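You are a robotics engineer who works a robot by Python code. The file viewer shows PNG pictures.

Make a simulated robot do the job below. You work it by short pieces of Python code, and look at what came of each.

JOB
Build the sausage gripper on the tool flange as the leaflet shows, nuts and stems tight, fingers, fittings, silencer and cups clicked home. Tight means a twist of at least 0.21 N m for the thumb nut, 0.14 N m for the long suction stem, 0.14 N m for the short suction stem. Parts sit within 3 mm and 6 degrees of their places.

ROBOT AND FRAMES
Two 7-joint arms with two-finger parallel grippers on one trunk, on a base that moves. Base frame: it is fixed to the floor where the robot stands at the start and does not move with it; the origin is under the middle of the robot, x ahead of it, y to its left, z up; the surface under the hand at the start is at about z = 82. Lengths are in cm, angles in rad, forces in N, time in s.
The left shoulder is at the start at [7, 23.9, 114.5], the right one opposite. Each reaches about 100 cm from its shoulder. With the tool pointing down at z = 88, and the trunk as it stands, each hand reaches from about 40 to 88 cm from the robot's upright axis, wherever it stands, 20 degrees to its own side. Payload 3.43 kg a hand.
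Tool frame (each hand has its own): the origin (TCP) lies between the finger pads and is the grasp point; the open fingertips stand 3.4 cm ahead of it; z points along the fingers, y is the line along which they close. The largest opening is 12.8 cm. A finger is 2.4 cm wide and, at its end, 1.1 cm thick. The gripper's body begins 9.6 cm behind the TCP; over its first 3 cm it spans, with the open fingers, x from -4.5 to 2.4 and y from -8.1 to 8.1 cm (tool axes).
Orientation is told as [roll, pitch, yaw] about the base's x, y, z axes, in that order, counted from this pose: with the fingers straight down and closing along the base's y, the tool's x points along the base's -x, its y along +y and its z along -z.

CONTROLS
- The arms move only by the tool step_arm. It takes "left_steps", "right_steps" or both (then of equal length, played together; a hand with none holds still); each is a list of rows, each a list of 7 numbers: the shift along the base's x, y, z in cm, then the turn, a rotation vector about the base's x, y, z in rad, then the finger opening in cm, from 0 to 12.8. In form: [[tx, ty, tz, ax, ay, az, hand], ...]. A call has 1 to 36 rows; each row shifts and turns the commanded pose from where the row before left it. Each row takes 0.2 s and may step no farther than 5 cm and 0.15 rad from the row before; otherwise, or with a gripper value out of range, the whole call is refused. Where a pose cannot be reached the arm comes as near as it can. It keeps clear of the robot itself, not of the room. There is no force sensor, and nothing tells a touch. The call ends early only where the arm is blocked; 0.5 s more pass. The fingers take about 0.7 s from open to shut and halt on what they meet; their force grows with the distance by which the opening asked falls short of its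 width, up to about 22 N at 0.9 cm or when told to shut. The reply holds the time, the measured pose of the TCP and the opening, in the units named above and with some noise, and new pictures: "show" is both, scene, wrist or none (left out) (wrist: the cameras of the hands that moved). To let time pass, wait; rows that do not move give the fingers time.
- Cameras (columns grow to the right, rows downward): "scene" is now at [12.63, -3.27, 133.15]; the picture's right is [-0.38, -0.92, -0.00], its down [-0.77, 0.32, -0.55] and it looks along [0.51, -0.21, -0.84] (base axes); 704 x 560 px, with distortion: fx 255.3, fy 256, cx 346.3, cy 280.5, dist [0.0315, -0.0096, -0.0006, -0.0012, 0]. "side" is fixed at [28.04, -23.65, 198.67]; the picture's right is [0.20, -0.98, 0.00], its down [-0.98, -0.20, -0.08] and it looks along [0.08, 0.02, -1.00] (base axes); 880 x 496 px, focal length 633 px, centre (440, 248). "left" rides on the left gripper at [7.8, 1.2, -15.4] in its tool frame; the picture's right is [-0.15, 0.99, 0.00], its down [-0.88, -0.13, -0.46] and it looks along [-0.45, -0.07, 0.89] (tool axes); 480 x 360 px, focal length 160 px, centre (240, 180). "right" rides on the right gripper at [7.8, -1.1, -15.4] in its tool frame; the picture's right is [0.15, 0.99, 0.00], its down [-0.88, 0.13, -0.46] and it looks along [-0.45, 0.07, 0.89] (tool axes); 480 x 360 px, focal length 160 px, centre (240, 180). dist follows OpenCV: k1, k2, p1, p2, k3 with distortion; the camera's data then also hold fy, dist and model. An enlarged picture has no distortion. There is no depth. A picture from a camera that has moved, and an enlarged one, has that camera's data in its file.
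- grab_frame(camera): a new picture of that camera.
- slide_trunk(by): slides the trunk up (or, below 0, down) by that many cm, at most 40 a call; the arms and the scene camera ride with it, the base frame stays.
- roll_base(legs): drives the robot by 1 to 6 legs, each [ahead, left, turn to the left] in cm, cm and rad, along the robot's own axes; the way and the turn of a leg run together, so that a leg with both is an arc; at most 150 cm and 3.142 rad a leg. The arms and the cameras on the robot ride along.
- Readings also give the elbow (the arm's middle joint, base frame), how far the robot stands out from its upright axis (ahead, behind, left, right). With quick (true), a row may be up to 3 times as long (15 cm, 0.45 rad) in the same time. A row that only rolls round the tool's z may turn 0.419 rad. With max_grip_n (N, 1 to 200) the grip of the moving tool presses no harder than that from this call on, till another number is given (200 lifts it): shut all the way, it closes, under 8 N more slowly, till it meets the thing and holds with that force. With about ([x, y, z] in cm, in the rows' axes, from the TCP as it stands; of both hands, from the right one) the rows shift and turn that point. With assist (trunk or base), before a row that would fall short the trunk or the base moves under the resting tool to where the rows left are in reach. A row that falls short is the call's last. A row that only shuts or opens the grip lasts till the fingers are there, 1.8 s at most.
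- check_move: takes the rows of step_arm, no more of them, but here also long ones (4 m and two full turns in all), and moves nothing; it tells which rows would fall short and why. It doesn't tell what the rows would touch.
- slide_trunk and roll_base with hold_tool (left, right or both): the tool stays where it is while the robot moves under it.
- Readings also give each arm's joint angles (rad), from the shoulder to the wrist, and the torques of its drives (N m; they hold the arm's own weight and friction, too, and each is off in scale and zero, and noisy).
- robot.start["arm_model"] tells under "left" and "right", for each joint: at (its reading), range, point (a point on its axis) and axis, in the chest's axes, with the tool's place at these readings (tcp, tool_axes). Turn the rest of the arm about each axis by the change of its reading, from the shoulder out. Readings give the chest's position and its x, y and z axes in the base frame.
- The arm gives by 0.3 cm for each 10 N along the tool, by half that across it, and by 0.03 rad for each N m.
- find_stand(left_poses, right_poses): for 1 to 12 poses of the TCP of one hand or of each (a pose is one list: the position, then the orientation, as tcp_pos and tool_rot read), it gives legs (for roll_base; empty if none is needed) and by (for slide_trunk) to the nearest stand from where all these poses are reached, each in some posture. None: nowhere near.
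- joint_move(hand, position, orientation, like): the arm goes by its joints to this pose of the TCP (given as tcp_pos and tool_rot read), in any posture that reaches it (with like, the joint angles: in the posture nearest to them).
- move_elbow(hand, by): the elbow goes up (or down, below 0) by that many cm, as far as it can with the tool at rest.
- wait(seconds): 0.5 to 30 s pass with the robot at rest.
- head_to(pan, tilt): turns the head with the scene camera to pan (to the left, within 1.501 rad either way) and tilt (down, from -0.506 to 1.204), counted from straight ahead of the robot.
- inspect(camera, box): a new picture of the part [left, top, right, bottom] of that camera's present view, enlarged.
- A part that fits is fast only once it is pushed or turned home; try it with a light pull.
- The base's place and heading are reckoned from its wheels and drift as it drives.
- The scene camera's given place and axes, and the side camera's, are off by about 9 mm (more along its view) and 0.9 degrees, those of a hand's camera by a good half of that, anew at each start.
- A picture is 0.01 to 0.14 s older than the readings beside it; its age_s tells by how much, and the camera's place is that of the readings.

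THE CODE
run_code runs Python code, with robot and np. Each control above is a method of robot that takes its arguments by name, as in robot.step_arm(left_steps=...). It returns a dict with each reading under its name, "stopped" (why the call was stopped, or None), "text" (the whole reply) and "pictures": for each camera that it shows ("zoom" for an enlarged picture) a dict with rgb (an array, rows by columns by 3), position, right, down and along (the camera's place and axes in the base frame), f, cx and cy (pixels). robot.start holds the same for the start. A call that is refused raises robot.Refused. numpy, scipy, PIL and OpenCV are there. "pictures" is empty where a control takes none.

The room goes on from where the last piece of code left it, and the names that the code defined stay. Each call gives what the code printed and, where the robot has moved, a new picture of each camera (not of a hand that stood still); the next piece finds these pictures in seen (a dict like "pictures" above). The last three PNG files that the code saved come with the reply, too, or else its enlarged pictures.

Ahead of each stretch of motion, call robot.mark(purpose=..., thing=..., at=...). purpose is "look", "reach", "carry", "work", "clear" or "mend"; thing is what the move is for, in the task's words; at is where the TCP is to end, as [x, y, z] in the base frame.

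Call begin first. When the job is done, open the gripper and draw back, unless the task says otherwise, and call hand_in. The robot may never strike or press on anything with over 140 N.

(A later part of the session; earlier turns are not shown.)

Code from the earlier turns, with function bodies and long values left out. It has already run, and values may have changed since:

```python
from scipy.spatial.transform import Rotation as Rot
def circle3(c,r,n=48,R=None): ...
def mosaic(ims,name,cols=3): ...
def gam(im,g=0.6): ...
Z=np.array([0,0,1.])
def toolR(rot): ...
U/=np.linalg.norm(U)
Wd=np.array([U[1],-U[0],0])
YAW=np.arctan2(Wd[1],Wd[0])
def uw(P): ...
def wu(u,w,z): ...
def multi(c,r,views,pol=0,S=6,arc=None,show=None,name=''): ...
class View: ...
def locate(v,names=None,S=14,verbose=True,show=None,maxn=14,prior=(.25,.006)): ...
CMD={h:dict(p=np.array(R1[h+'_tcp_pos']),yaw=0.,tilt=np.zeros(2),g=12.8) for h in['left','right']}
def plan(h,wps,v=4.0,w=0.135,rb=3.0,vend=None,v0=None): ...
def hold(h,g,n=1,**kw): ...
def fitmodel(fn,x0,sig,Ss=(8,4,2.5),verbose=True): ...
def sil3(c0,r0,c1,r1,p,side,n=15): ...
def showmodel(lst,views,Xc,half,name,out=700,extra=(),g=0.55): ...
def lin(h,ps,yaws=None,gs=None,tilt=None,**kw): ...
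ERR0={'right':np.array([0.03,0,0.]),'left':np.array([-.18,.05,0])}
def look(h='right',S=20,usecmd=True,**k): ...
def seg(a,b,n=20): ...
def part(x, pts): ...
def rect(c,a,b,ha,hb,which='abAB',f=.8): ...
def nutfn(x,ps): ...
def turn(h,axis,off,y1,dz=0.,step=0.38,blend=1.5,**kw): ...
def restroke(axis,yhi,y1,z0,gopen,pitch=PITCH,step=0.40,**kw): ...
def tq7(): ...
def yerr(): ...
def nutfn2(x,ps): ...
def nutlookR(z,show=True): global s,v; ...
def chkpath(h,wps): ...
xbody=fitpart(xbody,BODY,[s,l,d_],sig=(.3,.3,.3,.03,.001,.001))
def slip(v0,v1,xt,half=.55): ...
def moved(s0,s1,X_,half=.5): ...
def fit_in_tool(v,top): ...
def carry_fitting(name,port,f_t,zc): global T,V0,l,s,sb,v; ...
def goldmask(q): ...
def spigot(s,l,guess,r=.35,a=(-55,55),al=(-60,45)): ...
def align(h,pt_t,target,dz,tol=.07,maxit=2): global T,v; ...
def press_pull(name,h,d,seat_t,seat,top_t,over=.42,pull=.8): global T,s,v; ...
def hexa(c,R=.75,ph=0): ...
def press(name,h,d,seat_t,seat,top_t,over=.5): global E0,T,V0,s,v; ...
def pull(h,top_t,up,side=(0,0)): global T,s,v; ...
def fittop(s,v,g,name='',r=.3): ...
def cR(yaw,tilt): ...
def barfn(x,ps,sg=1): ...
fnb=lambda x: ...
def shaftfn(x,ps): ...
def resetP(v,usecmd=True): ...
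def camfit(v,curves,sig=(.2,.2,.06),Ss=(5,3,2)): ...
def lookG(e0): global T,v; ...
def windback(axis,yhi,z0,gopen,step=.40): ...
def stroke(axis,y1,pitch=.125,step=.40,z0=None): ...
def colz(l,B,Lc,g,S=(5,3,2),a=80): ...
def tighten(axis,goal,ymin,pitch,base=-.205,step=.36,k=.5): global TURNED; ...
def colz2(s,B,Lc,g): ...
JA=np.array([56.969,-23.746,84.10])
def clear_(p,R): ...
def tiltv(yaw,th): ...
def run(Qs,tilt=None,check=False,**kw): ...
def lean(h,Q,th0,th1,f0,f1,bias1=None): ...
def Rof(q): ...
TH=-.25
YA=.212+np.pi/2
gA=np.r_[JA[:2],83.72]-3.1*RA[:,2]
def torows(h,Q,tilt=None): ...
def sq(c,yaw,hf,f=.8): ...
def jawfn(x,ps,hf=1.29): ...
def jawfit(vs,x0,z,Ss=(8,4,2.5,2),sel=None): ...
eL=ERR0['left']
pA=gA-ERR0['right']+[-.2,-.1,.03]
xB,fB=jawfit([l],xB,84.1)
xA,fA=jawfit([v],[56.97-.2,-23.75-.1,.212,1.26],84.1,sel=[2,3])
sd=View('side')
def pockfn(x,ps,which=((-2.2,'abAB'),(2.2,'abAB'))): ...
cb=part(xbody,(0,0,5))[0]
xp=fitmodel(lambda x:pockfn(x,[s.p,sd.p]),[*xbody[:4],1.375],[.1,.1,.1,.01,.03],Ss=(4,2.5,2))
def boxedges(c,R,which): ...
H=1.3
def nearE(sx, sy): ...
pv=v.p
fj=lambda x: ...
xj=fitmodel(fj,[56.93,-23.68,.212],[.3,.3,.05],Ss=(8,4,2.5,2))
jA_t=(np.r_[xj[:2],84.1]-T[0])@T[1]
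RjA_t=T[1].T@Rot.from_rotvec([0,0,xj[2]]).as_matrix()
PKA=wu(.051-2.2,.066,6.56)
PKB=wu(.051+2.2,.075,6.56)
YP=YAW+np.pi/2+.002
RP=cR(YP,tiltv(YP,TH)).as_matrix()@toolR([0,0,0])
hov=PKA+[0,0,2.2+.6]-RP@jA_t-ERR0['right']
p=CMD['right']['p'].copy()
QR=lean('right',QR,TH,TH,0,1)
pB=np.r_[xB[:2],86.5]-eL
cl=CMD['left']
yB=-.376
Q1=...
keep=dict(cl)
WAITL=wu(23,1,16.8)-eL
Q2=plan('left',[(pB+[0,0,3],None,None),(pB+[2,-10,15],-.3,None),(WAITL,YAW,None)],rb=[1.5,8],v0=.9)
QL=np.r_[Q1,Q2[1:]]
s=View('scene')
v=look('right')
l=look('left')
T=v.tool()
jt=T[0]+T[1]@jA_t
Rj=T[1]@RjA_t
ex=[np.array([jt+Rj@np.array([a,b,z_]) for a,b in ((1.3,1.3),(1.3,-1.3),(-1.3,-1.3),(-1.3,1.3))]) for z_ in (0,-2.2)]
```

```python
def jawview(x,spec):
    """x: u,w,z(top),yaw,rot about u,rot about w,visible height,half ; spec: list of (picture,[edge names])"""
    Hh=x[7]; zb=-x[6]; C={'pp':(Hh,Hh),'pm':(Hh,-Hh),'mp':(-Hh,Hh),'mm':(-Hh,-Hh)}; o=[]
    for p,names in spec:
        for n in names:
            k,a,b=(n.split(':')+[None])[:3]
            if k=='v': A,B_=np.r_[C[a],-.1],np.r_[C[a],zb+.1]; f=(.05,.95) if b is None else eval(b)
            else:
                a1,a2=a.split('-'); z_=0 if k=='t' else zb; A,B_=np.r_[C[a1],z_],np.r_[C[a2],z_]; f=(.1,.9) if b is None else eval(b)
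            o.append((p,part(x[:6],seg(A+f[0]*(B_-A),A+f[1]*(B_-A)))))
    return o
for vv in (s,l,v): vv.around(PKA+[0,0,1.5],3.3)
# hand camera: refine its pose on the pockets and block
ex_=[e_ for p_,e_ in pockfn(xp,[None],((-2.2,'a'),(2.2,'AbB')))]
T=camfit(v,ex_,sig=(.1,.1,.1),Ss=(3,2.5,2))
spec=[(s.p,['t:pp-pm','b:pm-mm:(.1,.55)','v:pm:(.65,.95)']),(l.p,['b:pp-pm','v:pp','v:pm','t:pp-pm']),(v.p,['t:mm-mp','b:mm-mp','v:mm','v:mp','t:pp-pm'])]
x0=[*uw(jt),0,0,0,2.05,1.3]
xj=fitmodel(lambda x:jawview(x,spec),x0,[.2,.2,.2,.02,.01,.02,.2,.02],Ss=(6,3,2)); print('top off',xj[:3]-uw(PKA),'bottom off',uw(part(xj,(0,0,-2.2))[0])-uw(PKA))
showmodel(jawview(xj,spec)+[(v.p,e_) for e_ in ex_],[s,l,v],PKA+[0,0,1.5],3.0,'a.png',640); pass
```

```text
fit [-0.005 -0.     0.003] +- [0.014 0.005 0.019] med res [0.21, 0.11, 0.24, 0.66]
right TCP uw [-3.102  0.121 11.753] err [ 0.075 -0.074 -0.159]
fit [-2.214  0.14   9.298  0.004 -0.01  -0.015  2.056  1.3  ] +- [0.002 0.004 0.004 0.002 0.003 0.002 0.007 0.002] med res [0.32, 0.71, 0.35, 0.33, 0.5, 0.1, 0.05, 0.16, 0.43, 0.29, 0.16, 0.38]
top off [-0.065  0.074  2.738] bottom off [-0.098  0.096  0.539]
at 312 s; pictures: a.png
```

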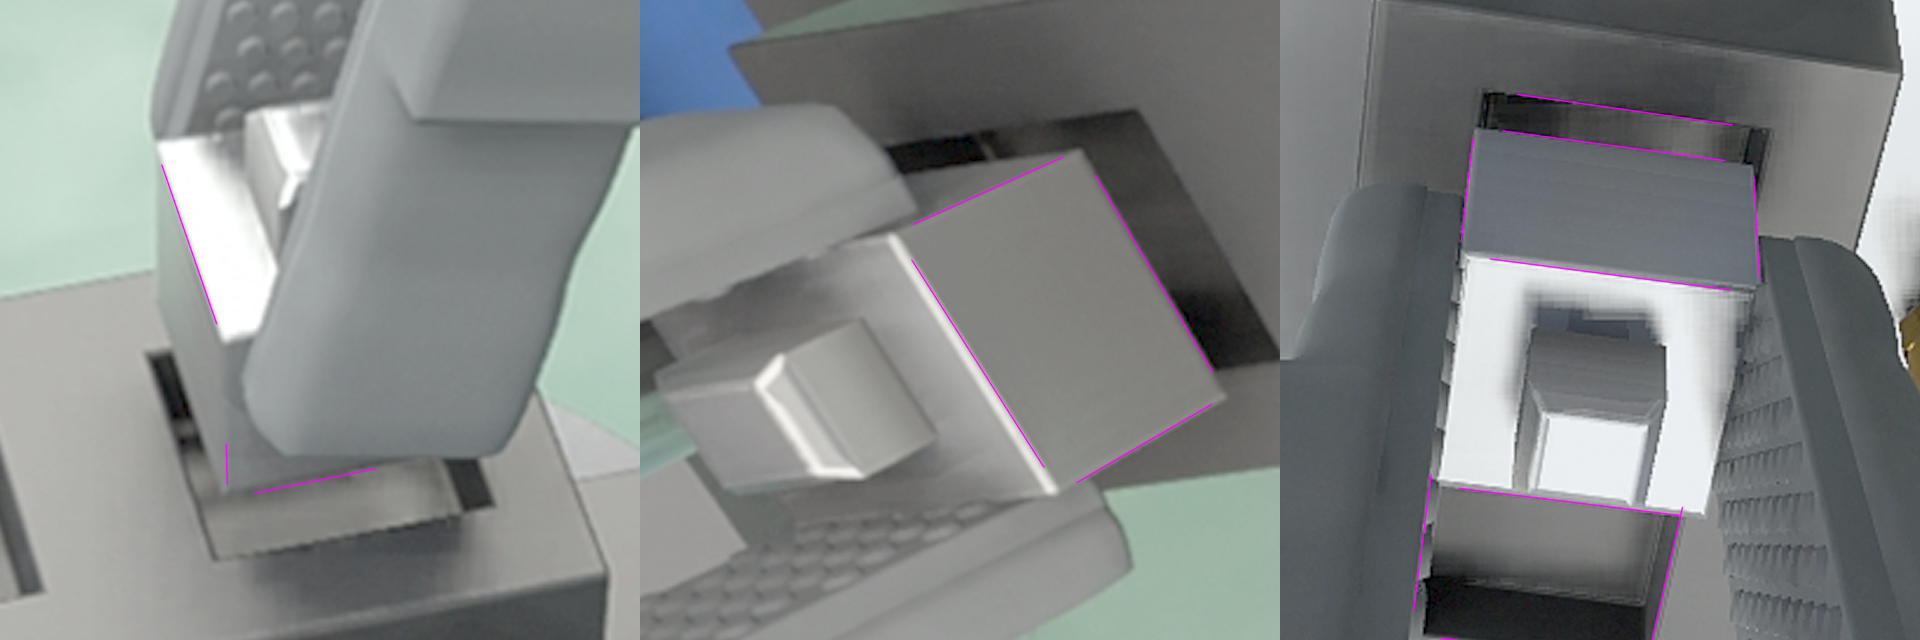

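```python
jA_t=(wu(*xj[:3])-T[0])@T[1]; V0=v; E0=v.err.copy()
p0=CMD['right']['p']+.06*U-.06*Wd
robot.mark(purpose='carry',thing='right jaw into its pocket',at=[float(a) for a in p0-[0,0,1.6]])
lin('right',[p0-[0,0,z_] for z_ in (.15,.45,.85,1.25,1.5,1.62)])
v=look('right',usecmd=False); s=View('scene'); locate(s,verbose=False); l=look('left',verbose=False)
T=camfit(v,ex_[1:],sig=(.1,.1,.1),Ss=(3,2.5,2)); jt=T[0]+T[1]@jA_t; print('jaw top off',uw(jt)-uw(PKA),'slip',slip(V0,v,jA_t))
ex=[np.array([jt+a*U+b*Wd for a,b in ((1.3,1.3),(1.3,-1.3),(-1.3,-1.3),(-1.3,1.3))])]
showmodel([],[s,l,v],PKA+[0,0,1],3.0,'a.png',640,extra=ex); pass
```

```text
right t 313.0 rows 6 cmd [ 33.046 -29.372  97.724   1.414   0.   ] read-cmd [ 0.074 -0.038  0.036] rot [-0.004, -0.253, 1.416] grip 2.51 
  q [1.709, 0.951, -1.527, 2.306, 1.742, -1.381, -0.059] tq [16.32, -2.59, 5.49, -1.34, 0.64, -0.01, -0.19] chest [-12.39, -10.44, 114.2]
right too few landmarks ['rim']
right TCP [ 33.12 -29.41  97.76] uw [-3.007  0.054 10.329] err [ 0.074 -0.038  0.036] tilt/yaw err [  -4.    -253.       1.674]
left TCP [ 38.203  -3.8   104.319] uw [23.084  1.032 16.888] err [-0.175  0.128  0.108] tilt/yaw err [ 7.557 -4.639 -0.08 ]
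fit [-0.847  0.048  0.79 ] +- [0.05  0.006 0.049] med res [0.08, 0.08, 0.61]
right TCP uw [-3.854  0.101 11.119] err [-0.013 -0.882  0.826]
jaw top off [-0.813  0.056  2.105] slip (array([0., 0.]), 0.999610960483551)
at 313 s; pictures: scene, right, side, a.png
```

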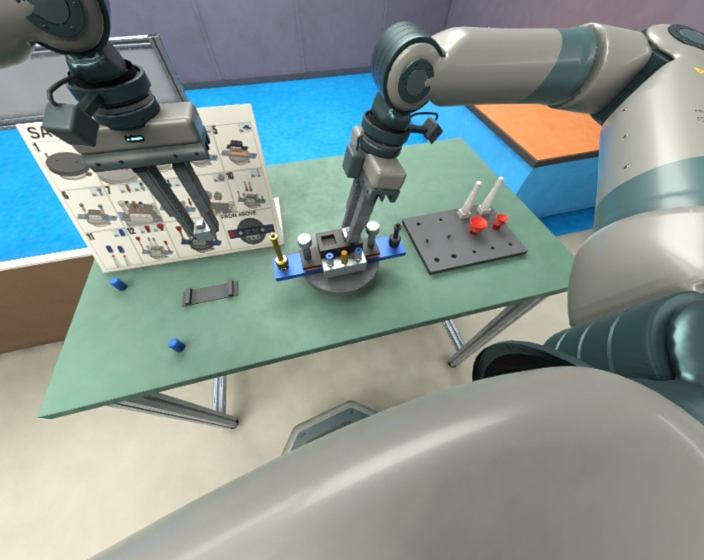

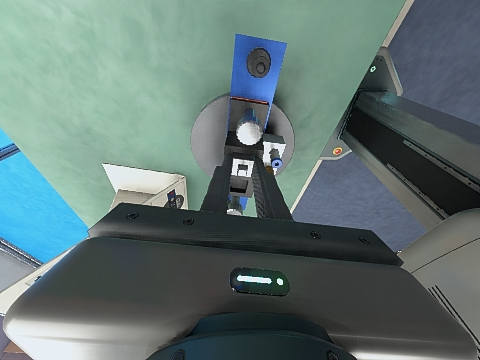

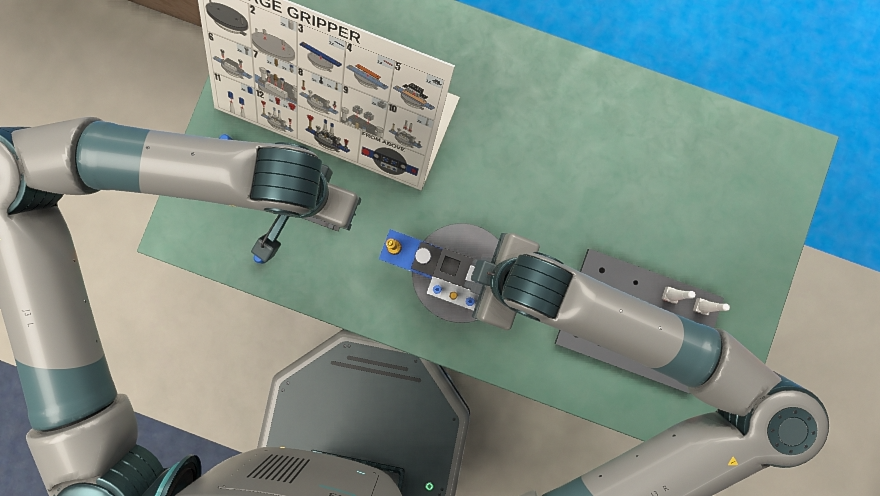

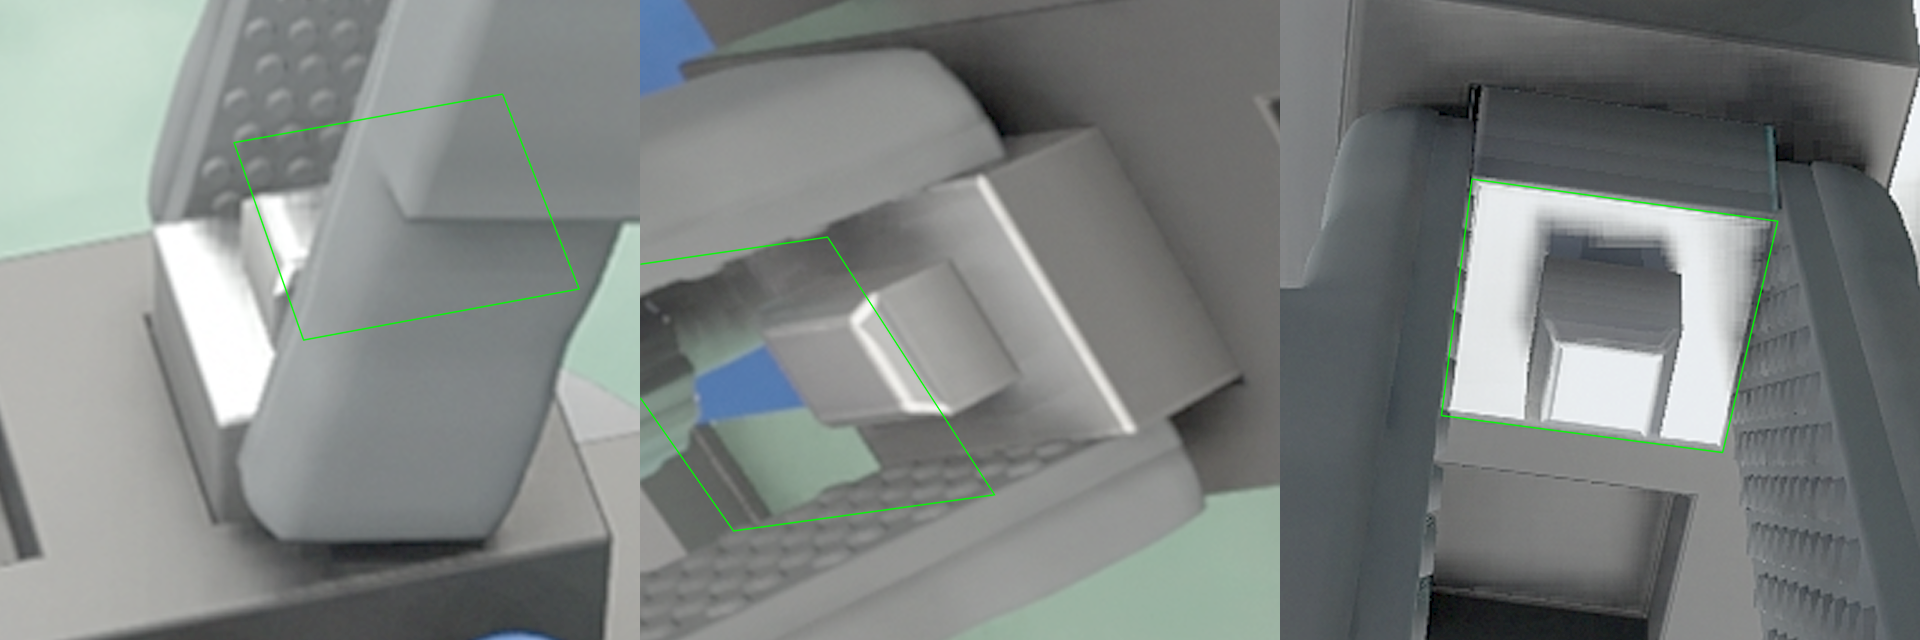

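```python
for vv in (s,l): vv.around(PKA+[0,0,1],3.3)
spec=[(s.p,['t:pp-pm','t:pp-mp:(.05,.3)']),(l.p,['v:pp:(.05,.5)','v:pm:(.05,.5)','t:pp-pm'])]
xj2=fitmodel(lambda x:jawview(x,spec),[*(uw(PKA)+[0,0,1.25]),0,0,0,2.05,1.3],[.1,.1,.2,.01,.005,.005,.01,.005],Ss=(6,3,2)); print('top off',xj2[:3]-uw(PKA))
showmodel(jawview(xj2,spec),[s,l],PKA+[0,0,1],3.0,'a.png',640); pass
```

```text
fit [-2.165 -0.002  7.833  0.002 -0.013 -0.001  2.05   1.313] +- [0.008 0.007 0.01  0.006 0.008 0.005 0.01  0.004] med res [0.08, 0.5, 0.05, 0.08, 0.1]
top off [-0.016 -0.068  1.273]
at 313 s; pictures: a.png
```

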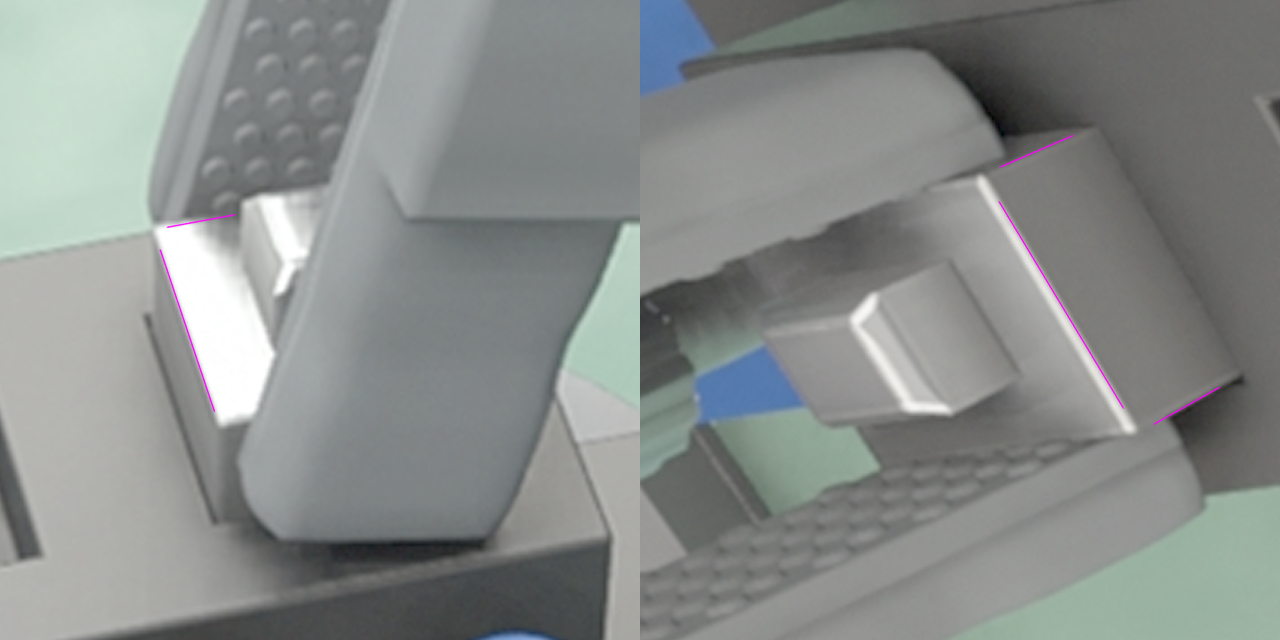

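```python
TL=l.tool(); g=TL[0]+TL[1]@np.array([0,0,2.4])
for vv in (s,l): vv.around(g,3)
specB=lambda s,l:[(s.p,['t:pm-mm','b:pm-mm','v:mm','v:pm','t:pp-mp:(.1,.3)']),(l.p,['t:pm-mm','b:pm-mm','v:mm','v:pm','t:pp-mp'])]
spec=specB(s,l)
xb_=fitmodel(lambda x:jawview(x,spec),[*uw(g),0,0,0,2.05,1.3],[.2,.2,.2,.02,.01,.01,.02,.01],Ss=(14,8,4,2.5,2))
jB_t=(wu(*xb_[:3])-TL[0])@TL[1]; print(jB_t)
showmodel(jawview(xb_,spec),[s,l],g,3.0,'a.png',640); pass
```

```text
fit [23.097  0.98  14.237  0.004  0.011  0.004  1.97   1.292] +- [0.005 0.006 0.012 0.003 0.004 0.004 0.011 0.002] med res [0.24, 0.1, 0.3, 0.17, 1.2, 0.04, 0.15, 0.06, 0.36, 0.39]
[ 0.064 -0.007  2.651]
at 313 s; pictures: a.png
```

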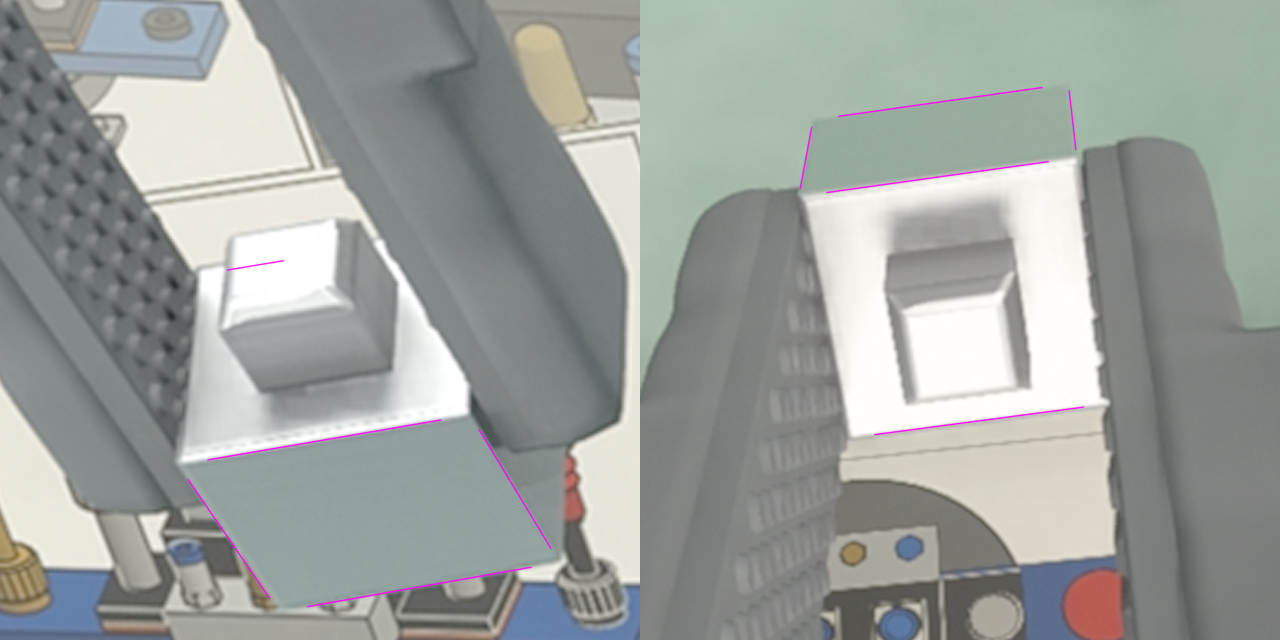

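```python
p=CMD['right']['p'].copy(); e=ERR0['right']
robot.mark(purpose='clear',thing='right jaw',at=[float(a) for a in p+[0,0,3]])
hold('right',3.3)
F1=wu(-37,9.5,0); F2=wu(-43,9.5,0); YF=YAW+np.pi/2
QR=plan('right',[(p+[0,0,2.2],None,3.4),(p+[0,0,3.6]-1.5*U+.5*Wd,None,3.6),(F1+[0,0,12.5]-e,YF,4.0),(F1+[0,0,2.3]-e,YF,4.0)],rb=[.6,1.5,3.5],v0=1.0)
QR=lean('right',QR,TH,0,.15,.7,bias1=(-.006,-.001))
RL=toolR([0,0,YAW]); hovL=PKB+[0,0,2.2+.55]-RL@jB_t-eL
QL=plan('left',[(wu(9,.4,16.8)-eL,YAW,None),(hovL+[0,0,3.0],YAW,None),(hovL,YAW,None)],v=2.4,rb=[3,2],v0=.5)
print(len(QR),len(QL)); 
for a_,b_ in zip(QR[::2],QL[::2]): print(uw(a_[:3]).round(1),uw(b_[:3]).round(1))
robot.mark(purpose='carry',thing='left jaw (the right hand reaches for a finger)',at=[float(a) for a in hovL])
run({'right':QR,'left':QL},{'left':(-.004,0.)})
s=View('scene'); locate(s); v=look('right'); l=look('left'); TL=l.tool()
jt=TL[0]+TL[1]@jB_t; print('jaw top off',uw(jt)-uw(PKB))
ex=[np.array([jt+a*U+b*Wd+z_*Z for a,b in ((1.3,1.3),(1.3,-1.3),(-1.3,-1.3),(-1.3,1.3))]) for z_ in (0,-2.0)]
mosaic(showmodel(pockfn(xp,[s.p,l.p]),[s,l],PKB+[0,0,1.5],3.8,None,640,extra=ex)+[gam(v.crop(F1+[0,0,-1],5,640)['rgb'],.8)],'a.png')
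```

```text
right t 313.6 rows 1 cmd [ 33.046 -29.372  97.724   1.414   3.3  ] read-cmd [-0.036 -0.018 -0.054] rot [0.001, -0.244, 1.416] grip 3.32 
  q [1.709, 0.948, -1.529, 2.306, 1.744, -1.386, -0.056] tq [16.67, -1.91, 5.63, -2.91, -0.17, -0.19, -0.28] chest [-12.43, -10.41, 114.2]
16 14
[-3.  -0.  10.3] [23.   1.2 16.8]
[-4.7  0.5 13.7] [20.7  1.1 16.8]
[-12.1   2.6  13.6] [16.4  0.9 16.8]
[-19.6   4.7  13.2] [11.9  0.7 16.8]
[-27.1   6.7  12.9] [ 7.4  0.6 16.3]
[-34.6   8.8  12.5] [ 3.4  0.4 15.2]
[-37.    9.5   7.4] [ 2.2  0.4 12.9]
right t 317.3 rows 15 cmd [ 37.054 -64.467  89.731   1.412   4.     -0.006  -0.001] read-cmd [ 0.016  0.097 -0.131] rot [0.0, 0.006, 1.417] grip 3.93 
  q [1.616, 1.391, -1.649, 1.848, 1.56, -1.538, -0.962] tq [12.84, -1.48, 7.33, -0.97, -0.01, -0.13, -0.19] chest [-12.22, -10.38, 114.34]
left t 317.3 rows 15 cmd [ 34.255 -24.274  99.372  -0.158   0.   ] read-cmd [-0.105  0.264  0.148] rot [-0.001, 0.002, -0.16] grip 2.53 
  q [1.808, -0.01, -1.587, 1.73, -1.344, 1.515, -1.569] tq [22.91, 1.19, 10.2, -1.26, -0.05, -0.01, -0.03] chest [-12.22, -10.38, 114.34]
scene loc [-0.011  0.01  -0.018] [ 0.058 -0.071 -0.403] capA:0.1 capB:0.5 cupB:0.6 cupS:0.6 rh1:0.2 rh2:0.2 nutL:0.2 nutR:0.4 rhG:0.2
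right loc [-0.003  0.019  0.169] [-0.584  0.576 -0.16 ] cupB:0.2 cupS:0.2 rh2:0.0
right TCP [ 37.079 -64.366  89.592] uw [-36.9     9.479   2.161] err [ 0.025  0.102 -0.139] tilt/yaw err [0.519 5.483 5.08 ]
left loc [ 0.098  0.111 -0.166] [ 1.947  3.159 -0.21 ] cupB:0.7 cupS:0.3 rim:0.2 rh1:0.0 rh2:0.2 rhG:0.3
left TCP [ 34.075 -24.074  99.573] uw [ 2.413  0.154 12.142] err [-0.181  0.2    0.201] tilt/yaw err [1.964 3.543 0.106]
jaw top off [0.16  0.006 2.931]
at 317 s; pictures: scene, right, left, side, a.png
```

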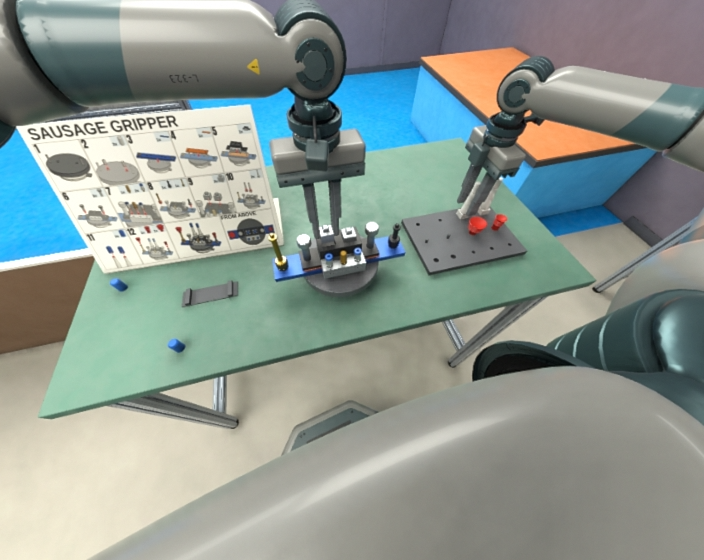

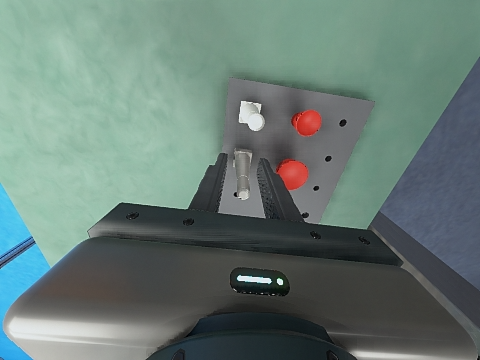

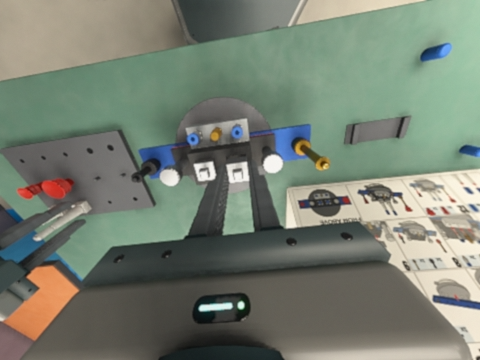

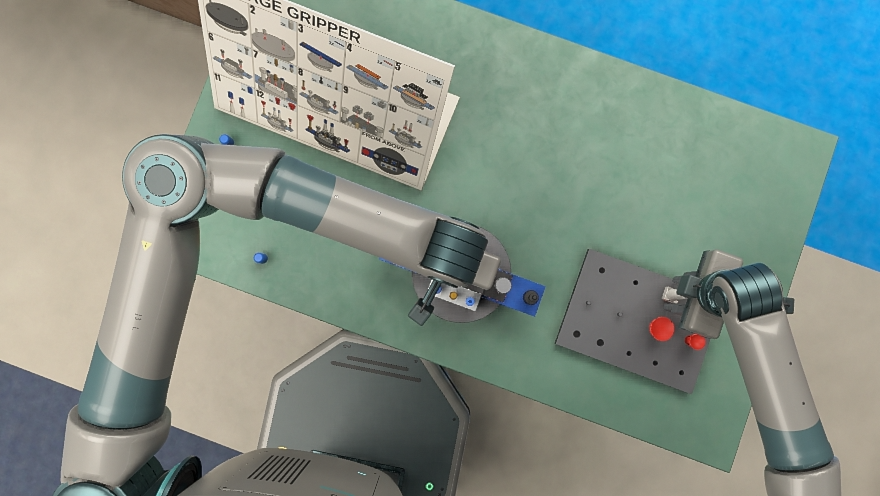

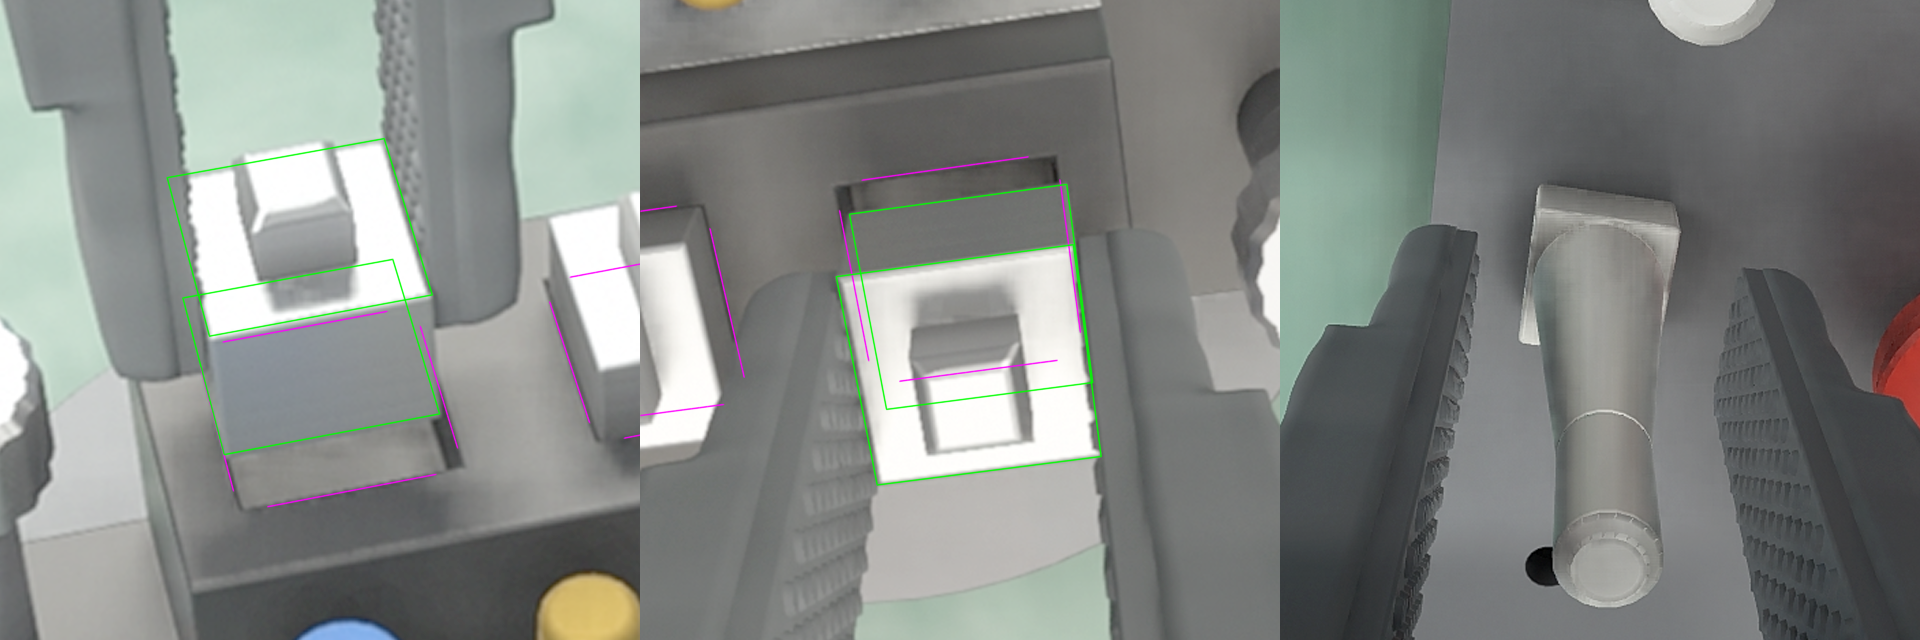

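```python
for vv in (s,v,l): vv.around(F1+[0,0,-3],2.5); vv.around(F1+[0,0,6],1.5); vv.around(F2+[0,0,-3],2.5); vv.around(F2+[0,0,6],1.5)
def fingfn(x,spec):
    # x: u,w,z(top of the base),yaw,rot u,rot w,base height,half
    return jawview(x,spec)
spec=[(v.p,['t:mm-mp','b:mm-mp','v:mp']),(l.p,['b:pp-pm','t:pp-pm'])]
xf=fitmodel(lambda x:jawview(x,spec),[-37,9.5,-2.6,0,0,0,1.5,1.2],[.1,.1,.1,.02,.002,.002,.1,.03],Ss=(5,3,2))
show=[]
c1,_=multi(F1+[0,0,6.2],.55,[v.p,l.p],0,6,name='tip1',show=show); c2,_=multi(F2+[0,0,6.2],.55,[v.p,l.p],0,6,name='tip2',show=show)
mosaic(showmodel(jawview(xf,spec),[v,l],F1+[0,0,-3],3,None,600)+[gam(l.crop(F1+[0,0,1],7,600)['rgb'],.9)]+show,'a.png')
```

```text
fit [-36.989   9.521  -2.574   0.      0.      0.001   1.46    1.198] +- [0.018 0.028 0.034 0.004 0.002 0.002 0.008 0.027] med res [0.21, 0.08, 0.09, 0.03, 0.07]
tip1 [ 37.098 -64.506  93.663] r 0.593 [[-0.6, 0.2], [-0.3, -0.2]] [-37.036   9.52    6.232]
tip2 [ 36.075 -70.43   93.604] r 0.609 [[5.9, -1.5], [2.6, 1.3]] [-43.047   9.445   6.173]
at 317 s; pictures: a.png
```

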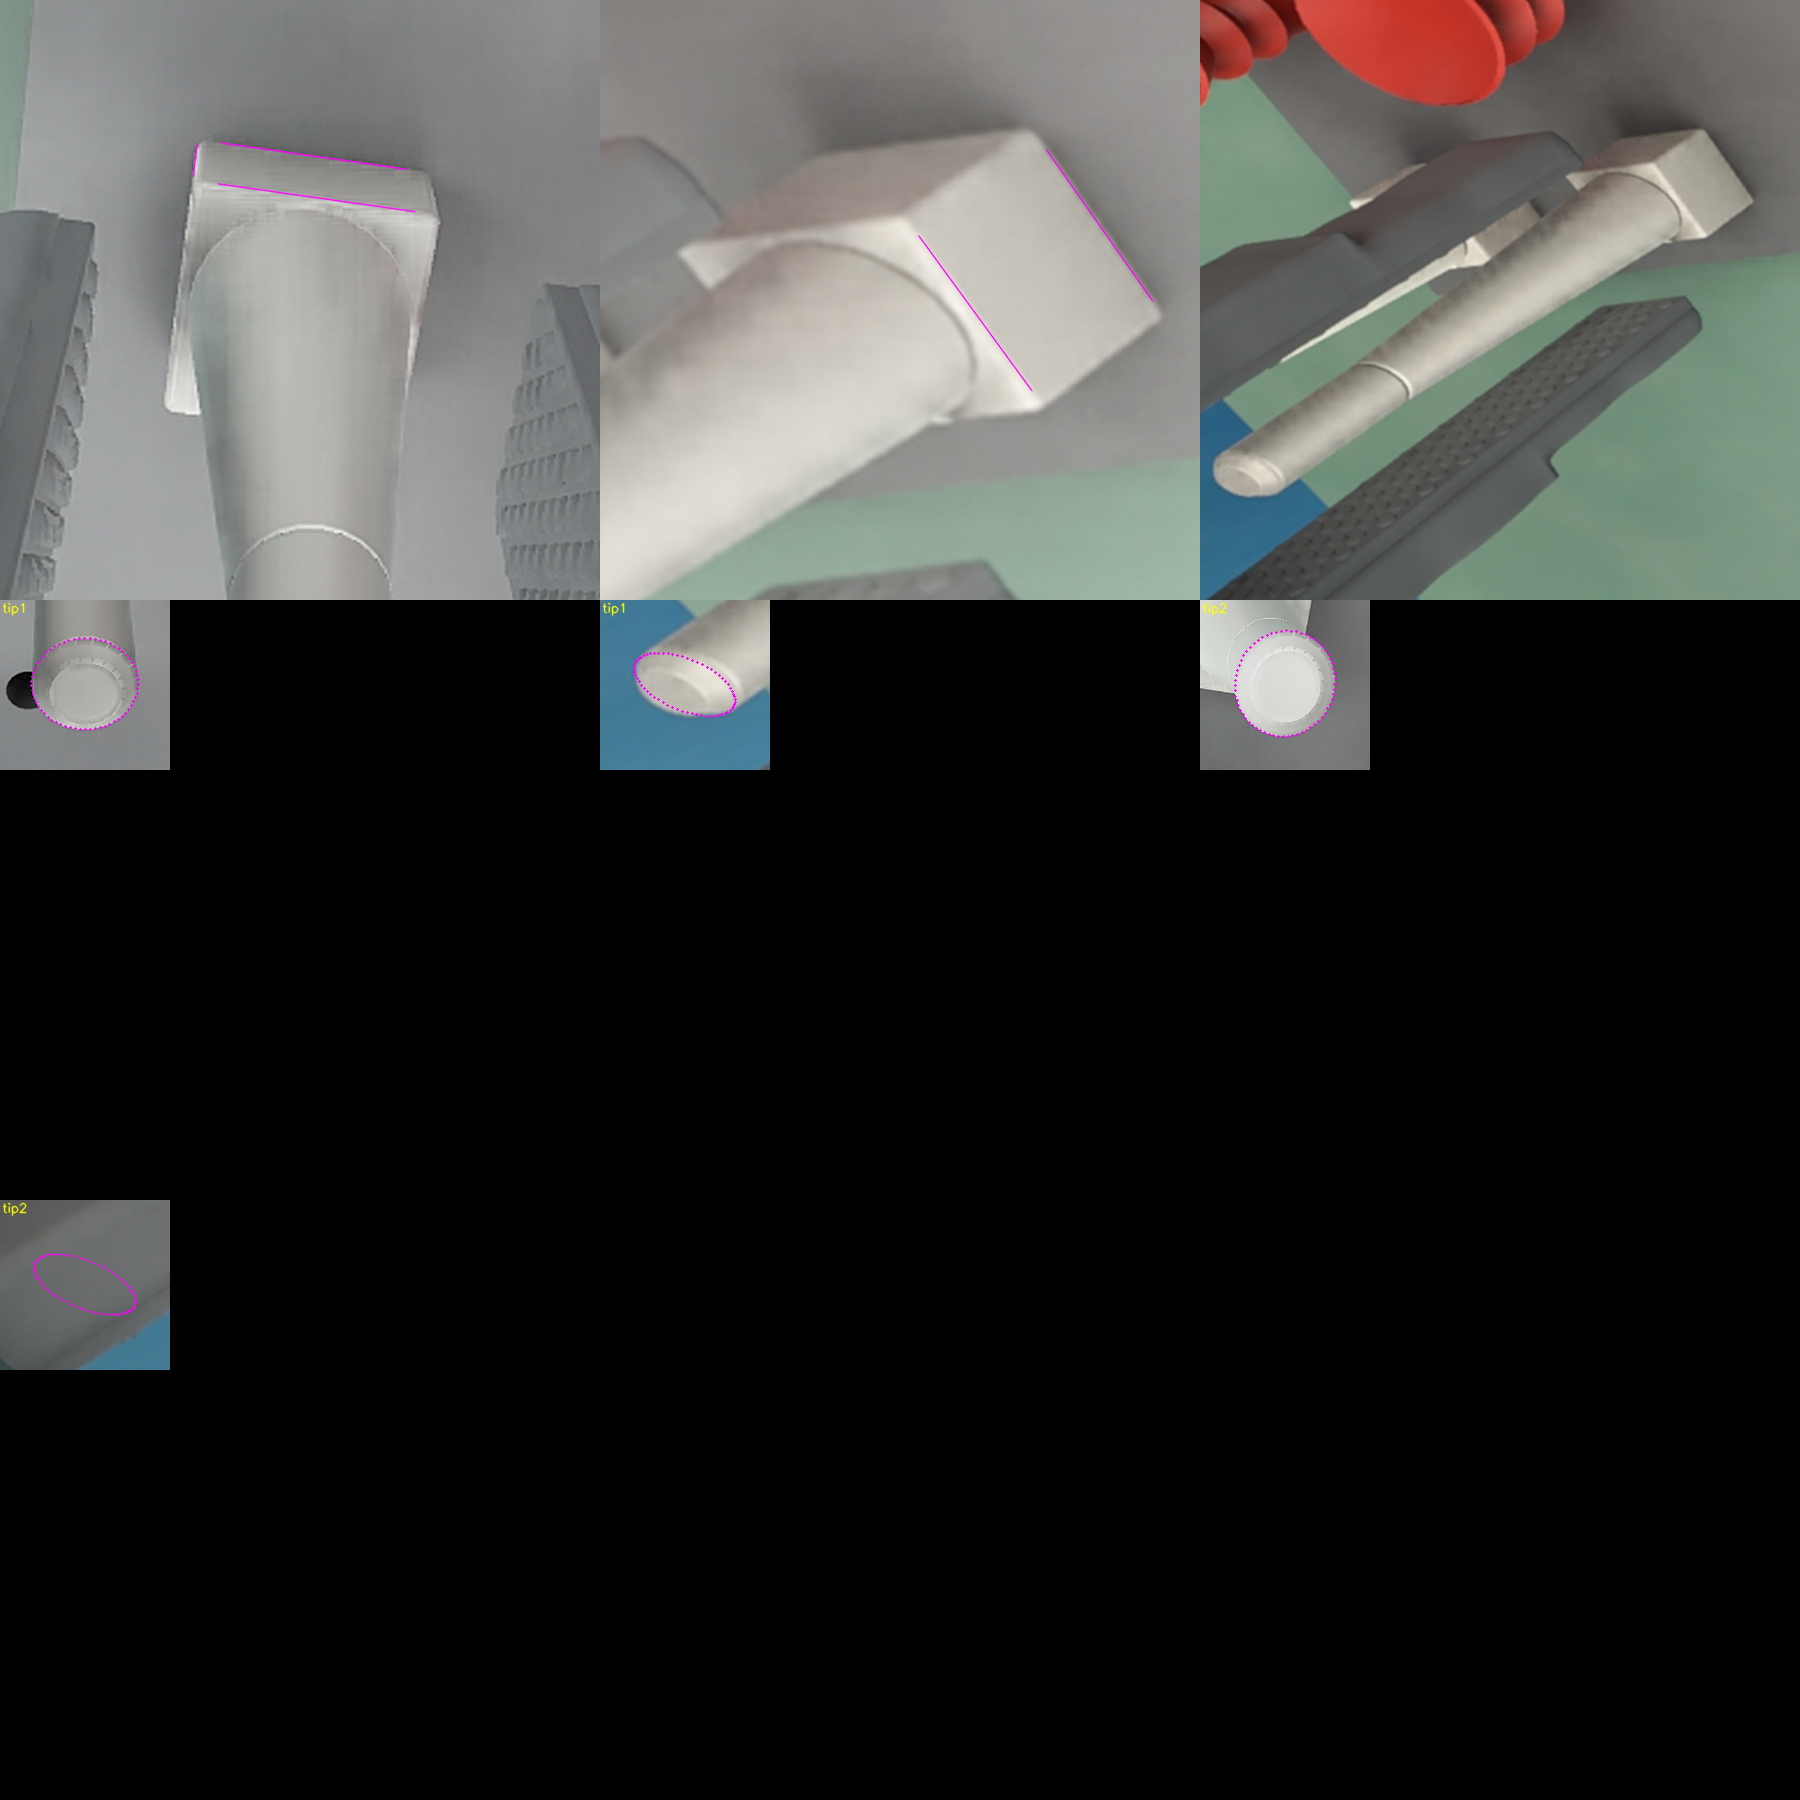

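```python
T=v.tool(); cr=CMD['right']; cl=CMD['left']; L0=l
pF=cr['p']+(F1+[0,0,-.38]-T[0])*[.7,.7,1]
pl=cl['p']-.115*U
QL=np.array([np.r_[cl['p'],cl['yaw'],0]]+[np.r_[pl-[0,0,z_],cl['yaw'],0] for z_ in (.2,.5,.9,1.3,1.65,1.82)])
QR=np.array([np.r_[cr['p'],cr['yaw'],4.0]]+[np.r_[pF+[0,0,z_],cr['yaw'],g_] for z_,g_ in ((2.0,3.8),(1.3,3.6),(.7,3.4),(.25,3.2),(0,3.1),(0,3.0))])
robot.mark(purpose='carry',thing='left jaw into its pocket (the right hand grips a finger)',at=[float(a) for a in QL[-1,:3]])
run({'right':QR,'left':QL},{'right':(-.006,-.005)})
robot.mark(purpose='reach',thing='first finger',at=[float(a) for a in pF])
hold('right',0)
s=View('scene'); locate(s); v=look('right'); l=look('left',usecmd=False); TL=l.tool()
jt=TL[0]+TL[1]@jB_t; print('jaw top off',uw(jt)-uw(PKB),'slip',slip(L0,l,jB_t))
ex=[np.array([jt+a*U+b*Wd+z_*Z for a,b in ((1.3,1.3),(1.3,-1.3),(-1.3,-1.3),(-1.3,1.3))]) for z_ in (0,)]
mosaic(showmodel([],[s,l],PKB+[0,0,1]-1.5*U,4.2,None,640,extra=ex)+[gam(v.crop(F1+[0,0,-1],5,640)['rgb'],.8)],'a.png')
```

```text
right t 319.2 rows 6 cmd [ 37.057 -64.539  87.189   1.412   3.   ] read-cmd [-0.077  0.139 -0.209] rot [-0.004, 0.006, 1.418] grip 2.97 
  q [1.569, 1.389, -1.663, 1.843, 1.536, -1.48, -0.963] tq [13.64, -0.68, 7.34, -0.96, 0.09, -0.24, -0.22] chest [-12.23, -10.38, 114.34]
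left t 319.2 rows 6 cmd [ 34.237 -24.388  97.552  -0.158   0.   ] read-cmd [-0.177  0.208  0.298] rot [0.001, 0.0, -0.16] grip 2.53 
  q [1.785, -0.016, -1.606, 1.735, -1.372, 1.497, -1.559] tq [21.04, 0.29, 8.93, -0.6, 0.17, -0.01, 0.01] chest [-12.23, -10.38, 114.34]
right t 319.8 rows 1 cmd [ 37.057 -64.539  87.189   1.412   0.   ] read-cmd [-0.067  0.109 -0.209] rot [-0.003, 0.006, 1.418] grip 2.37 
  q [1.569, 1.391, -1.663, 1.841, 1.536, -1.48, -0.965] tq [12.36, -0.33, 6.9, -1.45, -0.02, -0.23, -0.27] chest [-12.23, -10.36, 114.34]
scene loc [-0.011 -0.    -0.004] [-0.014 -0.078 -0.416] capA:0.1 capB:0.4 cupB:0.6 cupS:0.6 rh1:0.1 rh2:0.2 nutL:0.2 nutR:0.4 rhG:0.2
right loc [0.013 0.007 0.131] [ 0.224 -0.413  0.303] cupB:0.1 cupS:0.1
right TCP [ 37.083 -64.477  87.074] uw [-37.01    9.501  -0.357] err [ 0.026  0.061 -0.116] tilt/yaw err [-3.263  6.187  5.216]
left loc [-0.152  0.048 -0.046] [2.217 3.59  0.041] cupB:0.8 cupS:0.3 rim:0.2 rh1:0.0 rh2:0.2 rhG:0.4
left TCP [ 34.011 -24.261  97.893] uw [ 2.218  0.121 10.463] err [-0.226  0.127  0.342] tilt/yaw err [2.492 1.739 0.082]
jaw top off [-0.033 -0.023  1.252] slip (array([0., 0.]), 0.9998607039451599)
at 320 s; pictures: scene, right, left, side, a.png
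```

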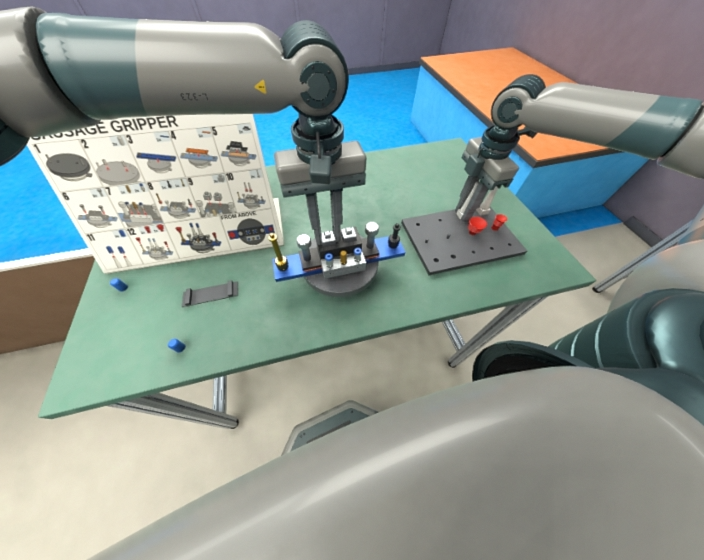

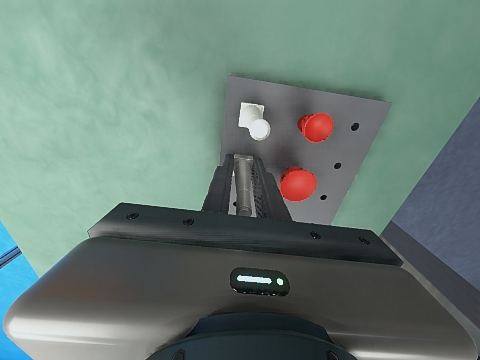

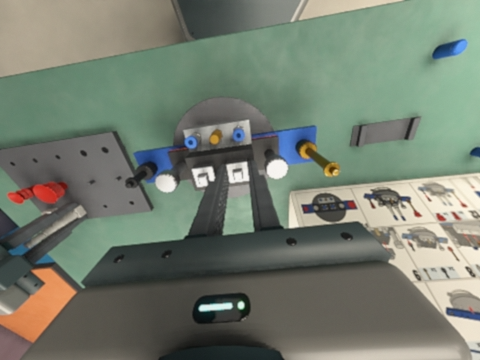

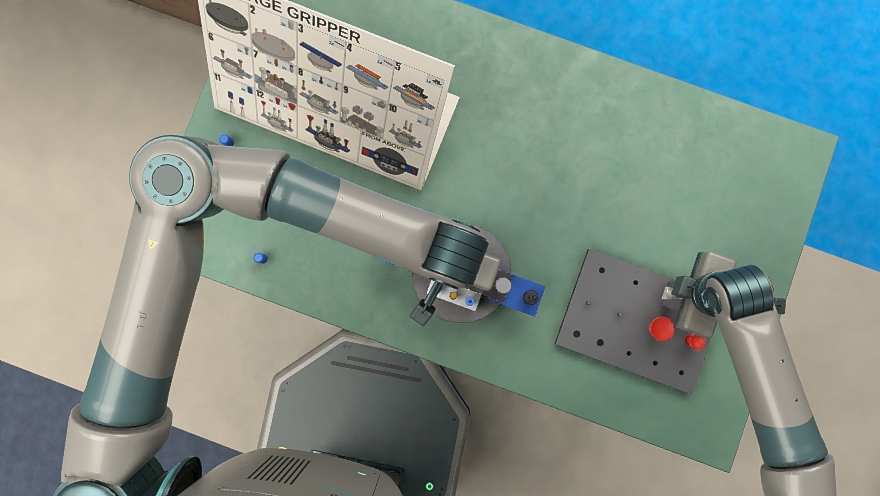

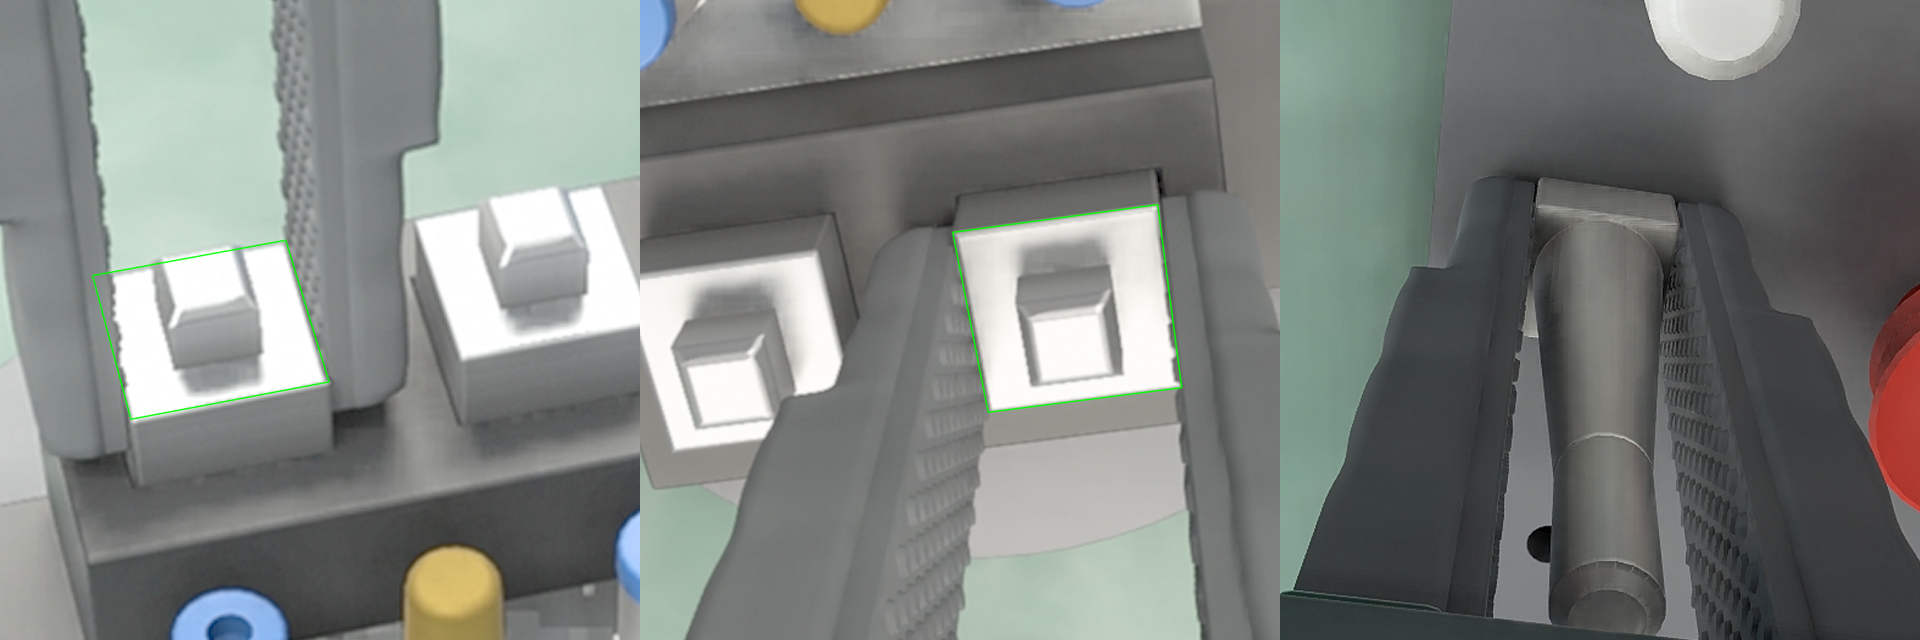

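```python
T=v.tool()
for vv in (v,l): vv.around(F1+[0,0,-3],2.5); vv.around(F1+[0,0,2],3); vv.around(F1+[0,0,5.5],1.5)
def shaft(x,p,z0=4.9+1.5,z1=8.4):
    a=part(x[:6],(0,0,z0))[0]; b=part(x[:6],(0,0,z1))[0]; return [(p,sil3(a,.6,b,.6,p,sd_)) for sd_ in (1,-1)]
spec=[(v.p,['t:mm-mp','b:mm-mp']),(l.p,['b:pp-pm','t:pp-pm','v:pm'])]
ff=lambda x:jawview(x,spec)+shaft(x,v.p)+[(v.p,part(x[:6],circle3([0,0,8.8],.6,60)[22:39]))]*0
xf=fitmodel(ff,[-37,9.5,-2.6,0,0,0,1.46,1.2],[.1,.1,.01,.02,.01,.01,.02,.01],Ss=(5,3,2))
f1_t=(wu(*xf[:3])-T[0])@T[1]; Rf1_t=T[1].T@Rot.from_rotvec(xf[4]*U+xf[5]*Wd).as_matrix()@Rot.from_rotvec([0,0,YAW+xf[3]]).as_matrix(); print(f1_t,Rf1_t.round(3))
VF=v
showmodel(ff(xf),[v,l],F1+[0,0,0],6,'a.png',800); pass
```

```text
fit [-37.012   9.519  -2.576   0.001  -0.001   0.001   1.461   1.198] +- [0.007 0.008 0.013 0.004 0.001 0.002 0.007 0.01 ] med res [0.14, 0.06, 0.05, 0.1, 0.11, 0.21, 0.12]
[-0.011 -0.011  2.22 ] [[ 0.004 -1.     0.007]
 [-1.    -0.004 -0.002]
 [ 0.002 -0.007 -1.   ]]
at 320 s; pictures: a.png
```

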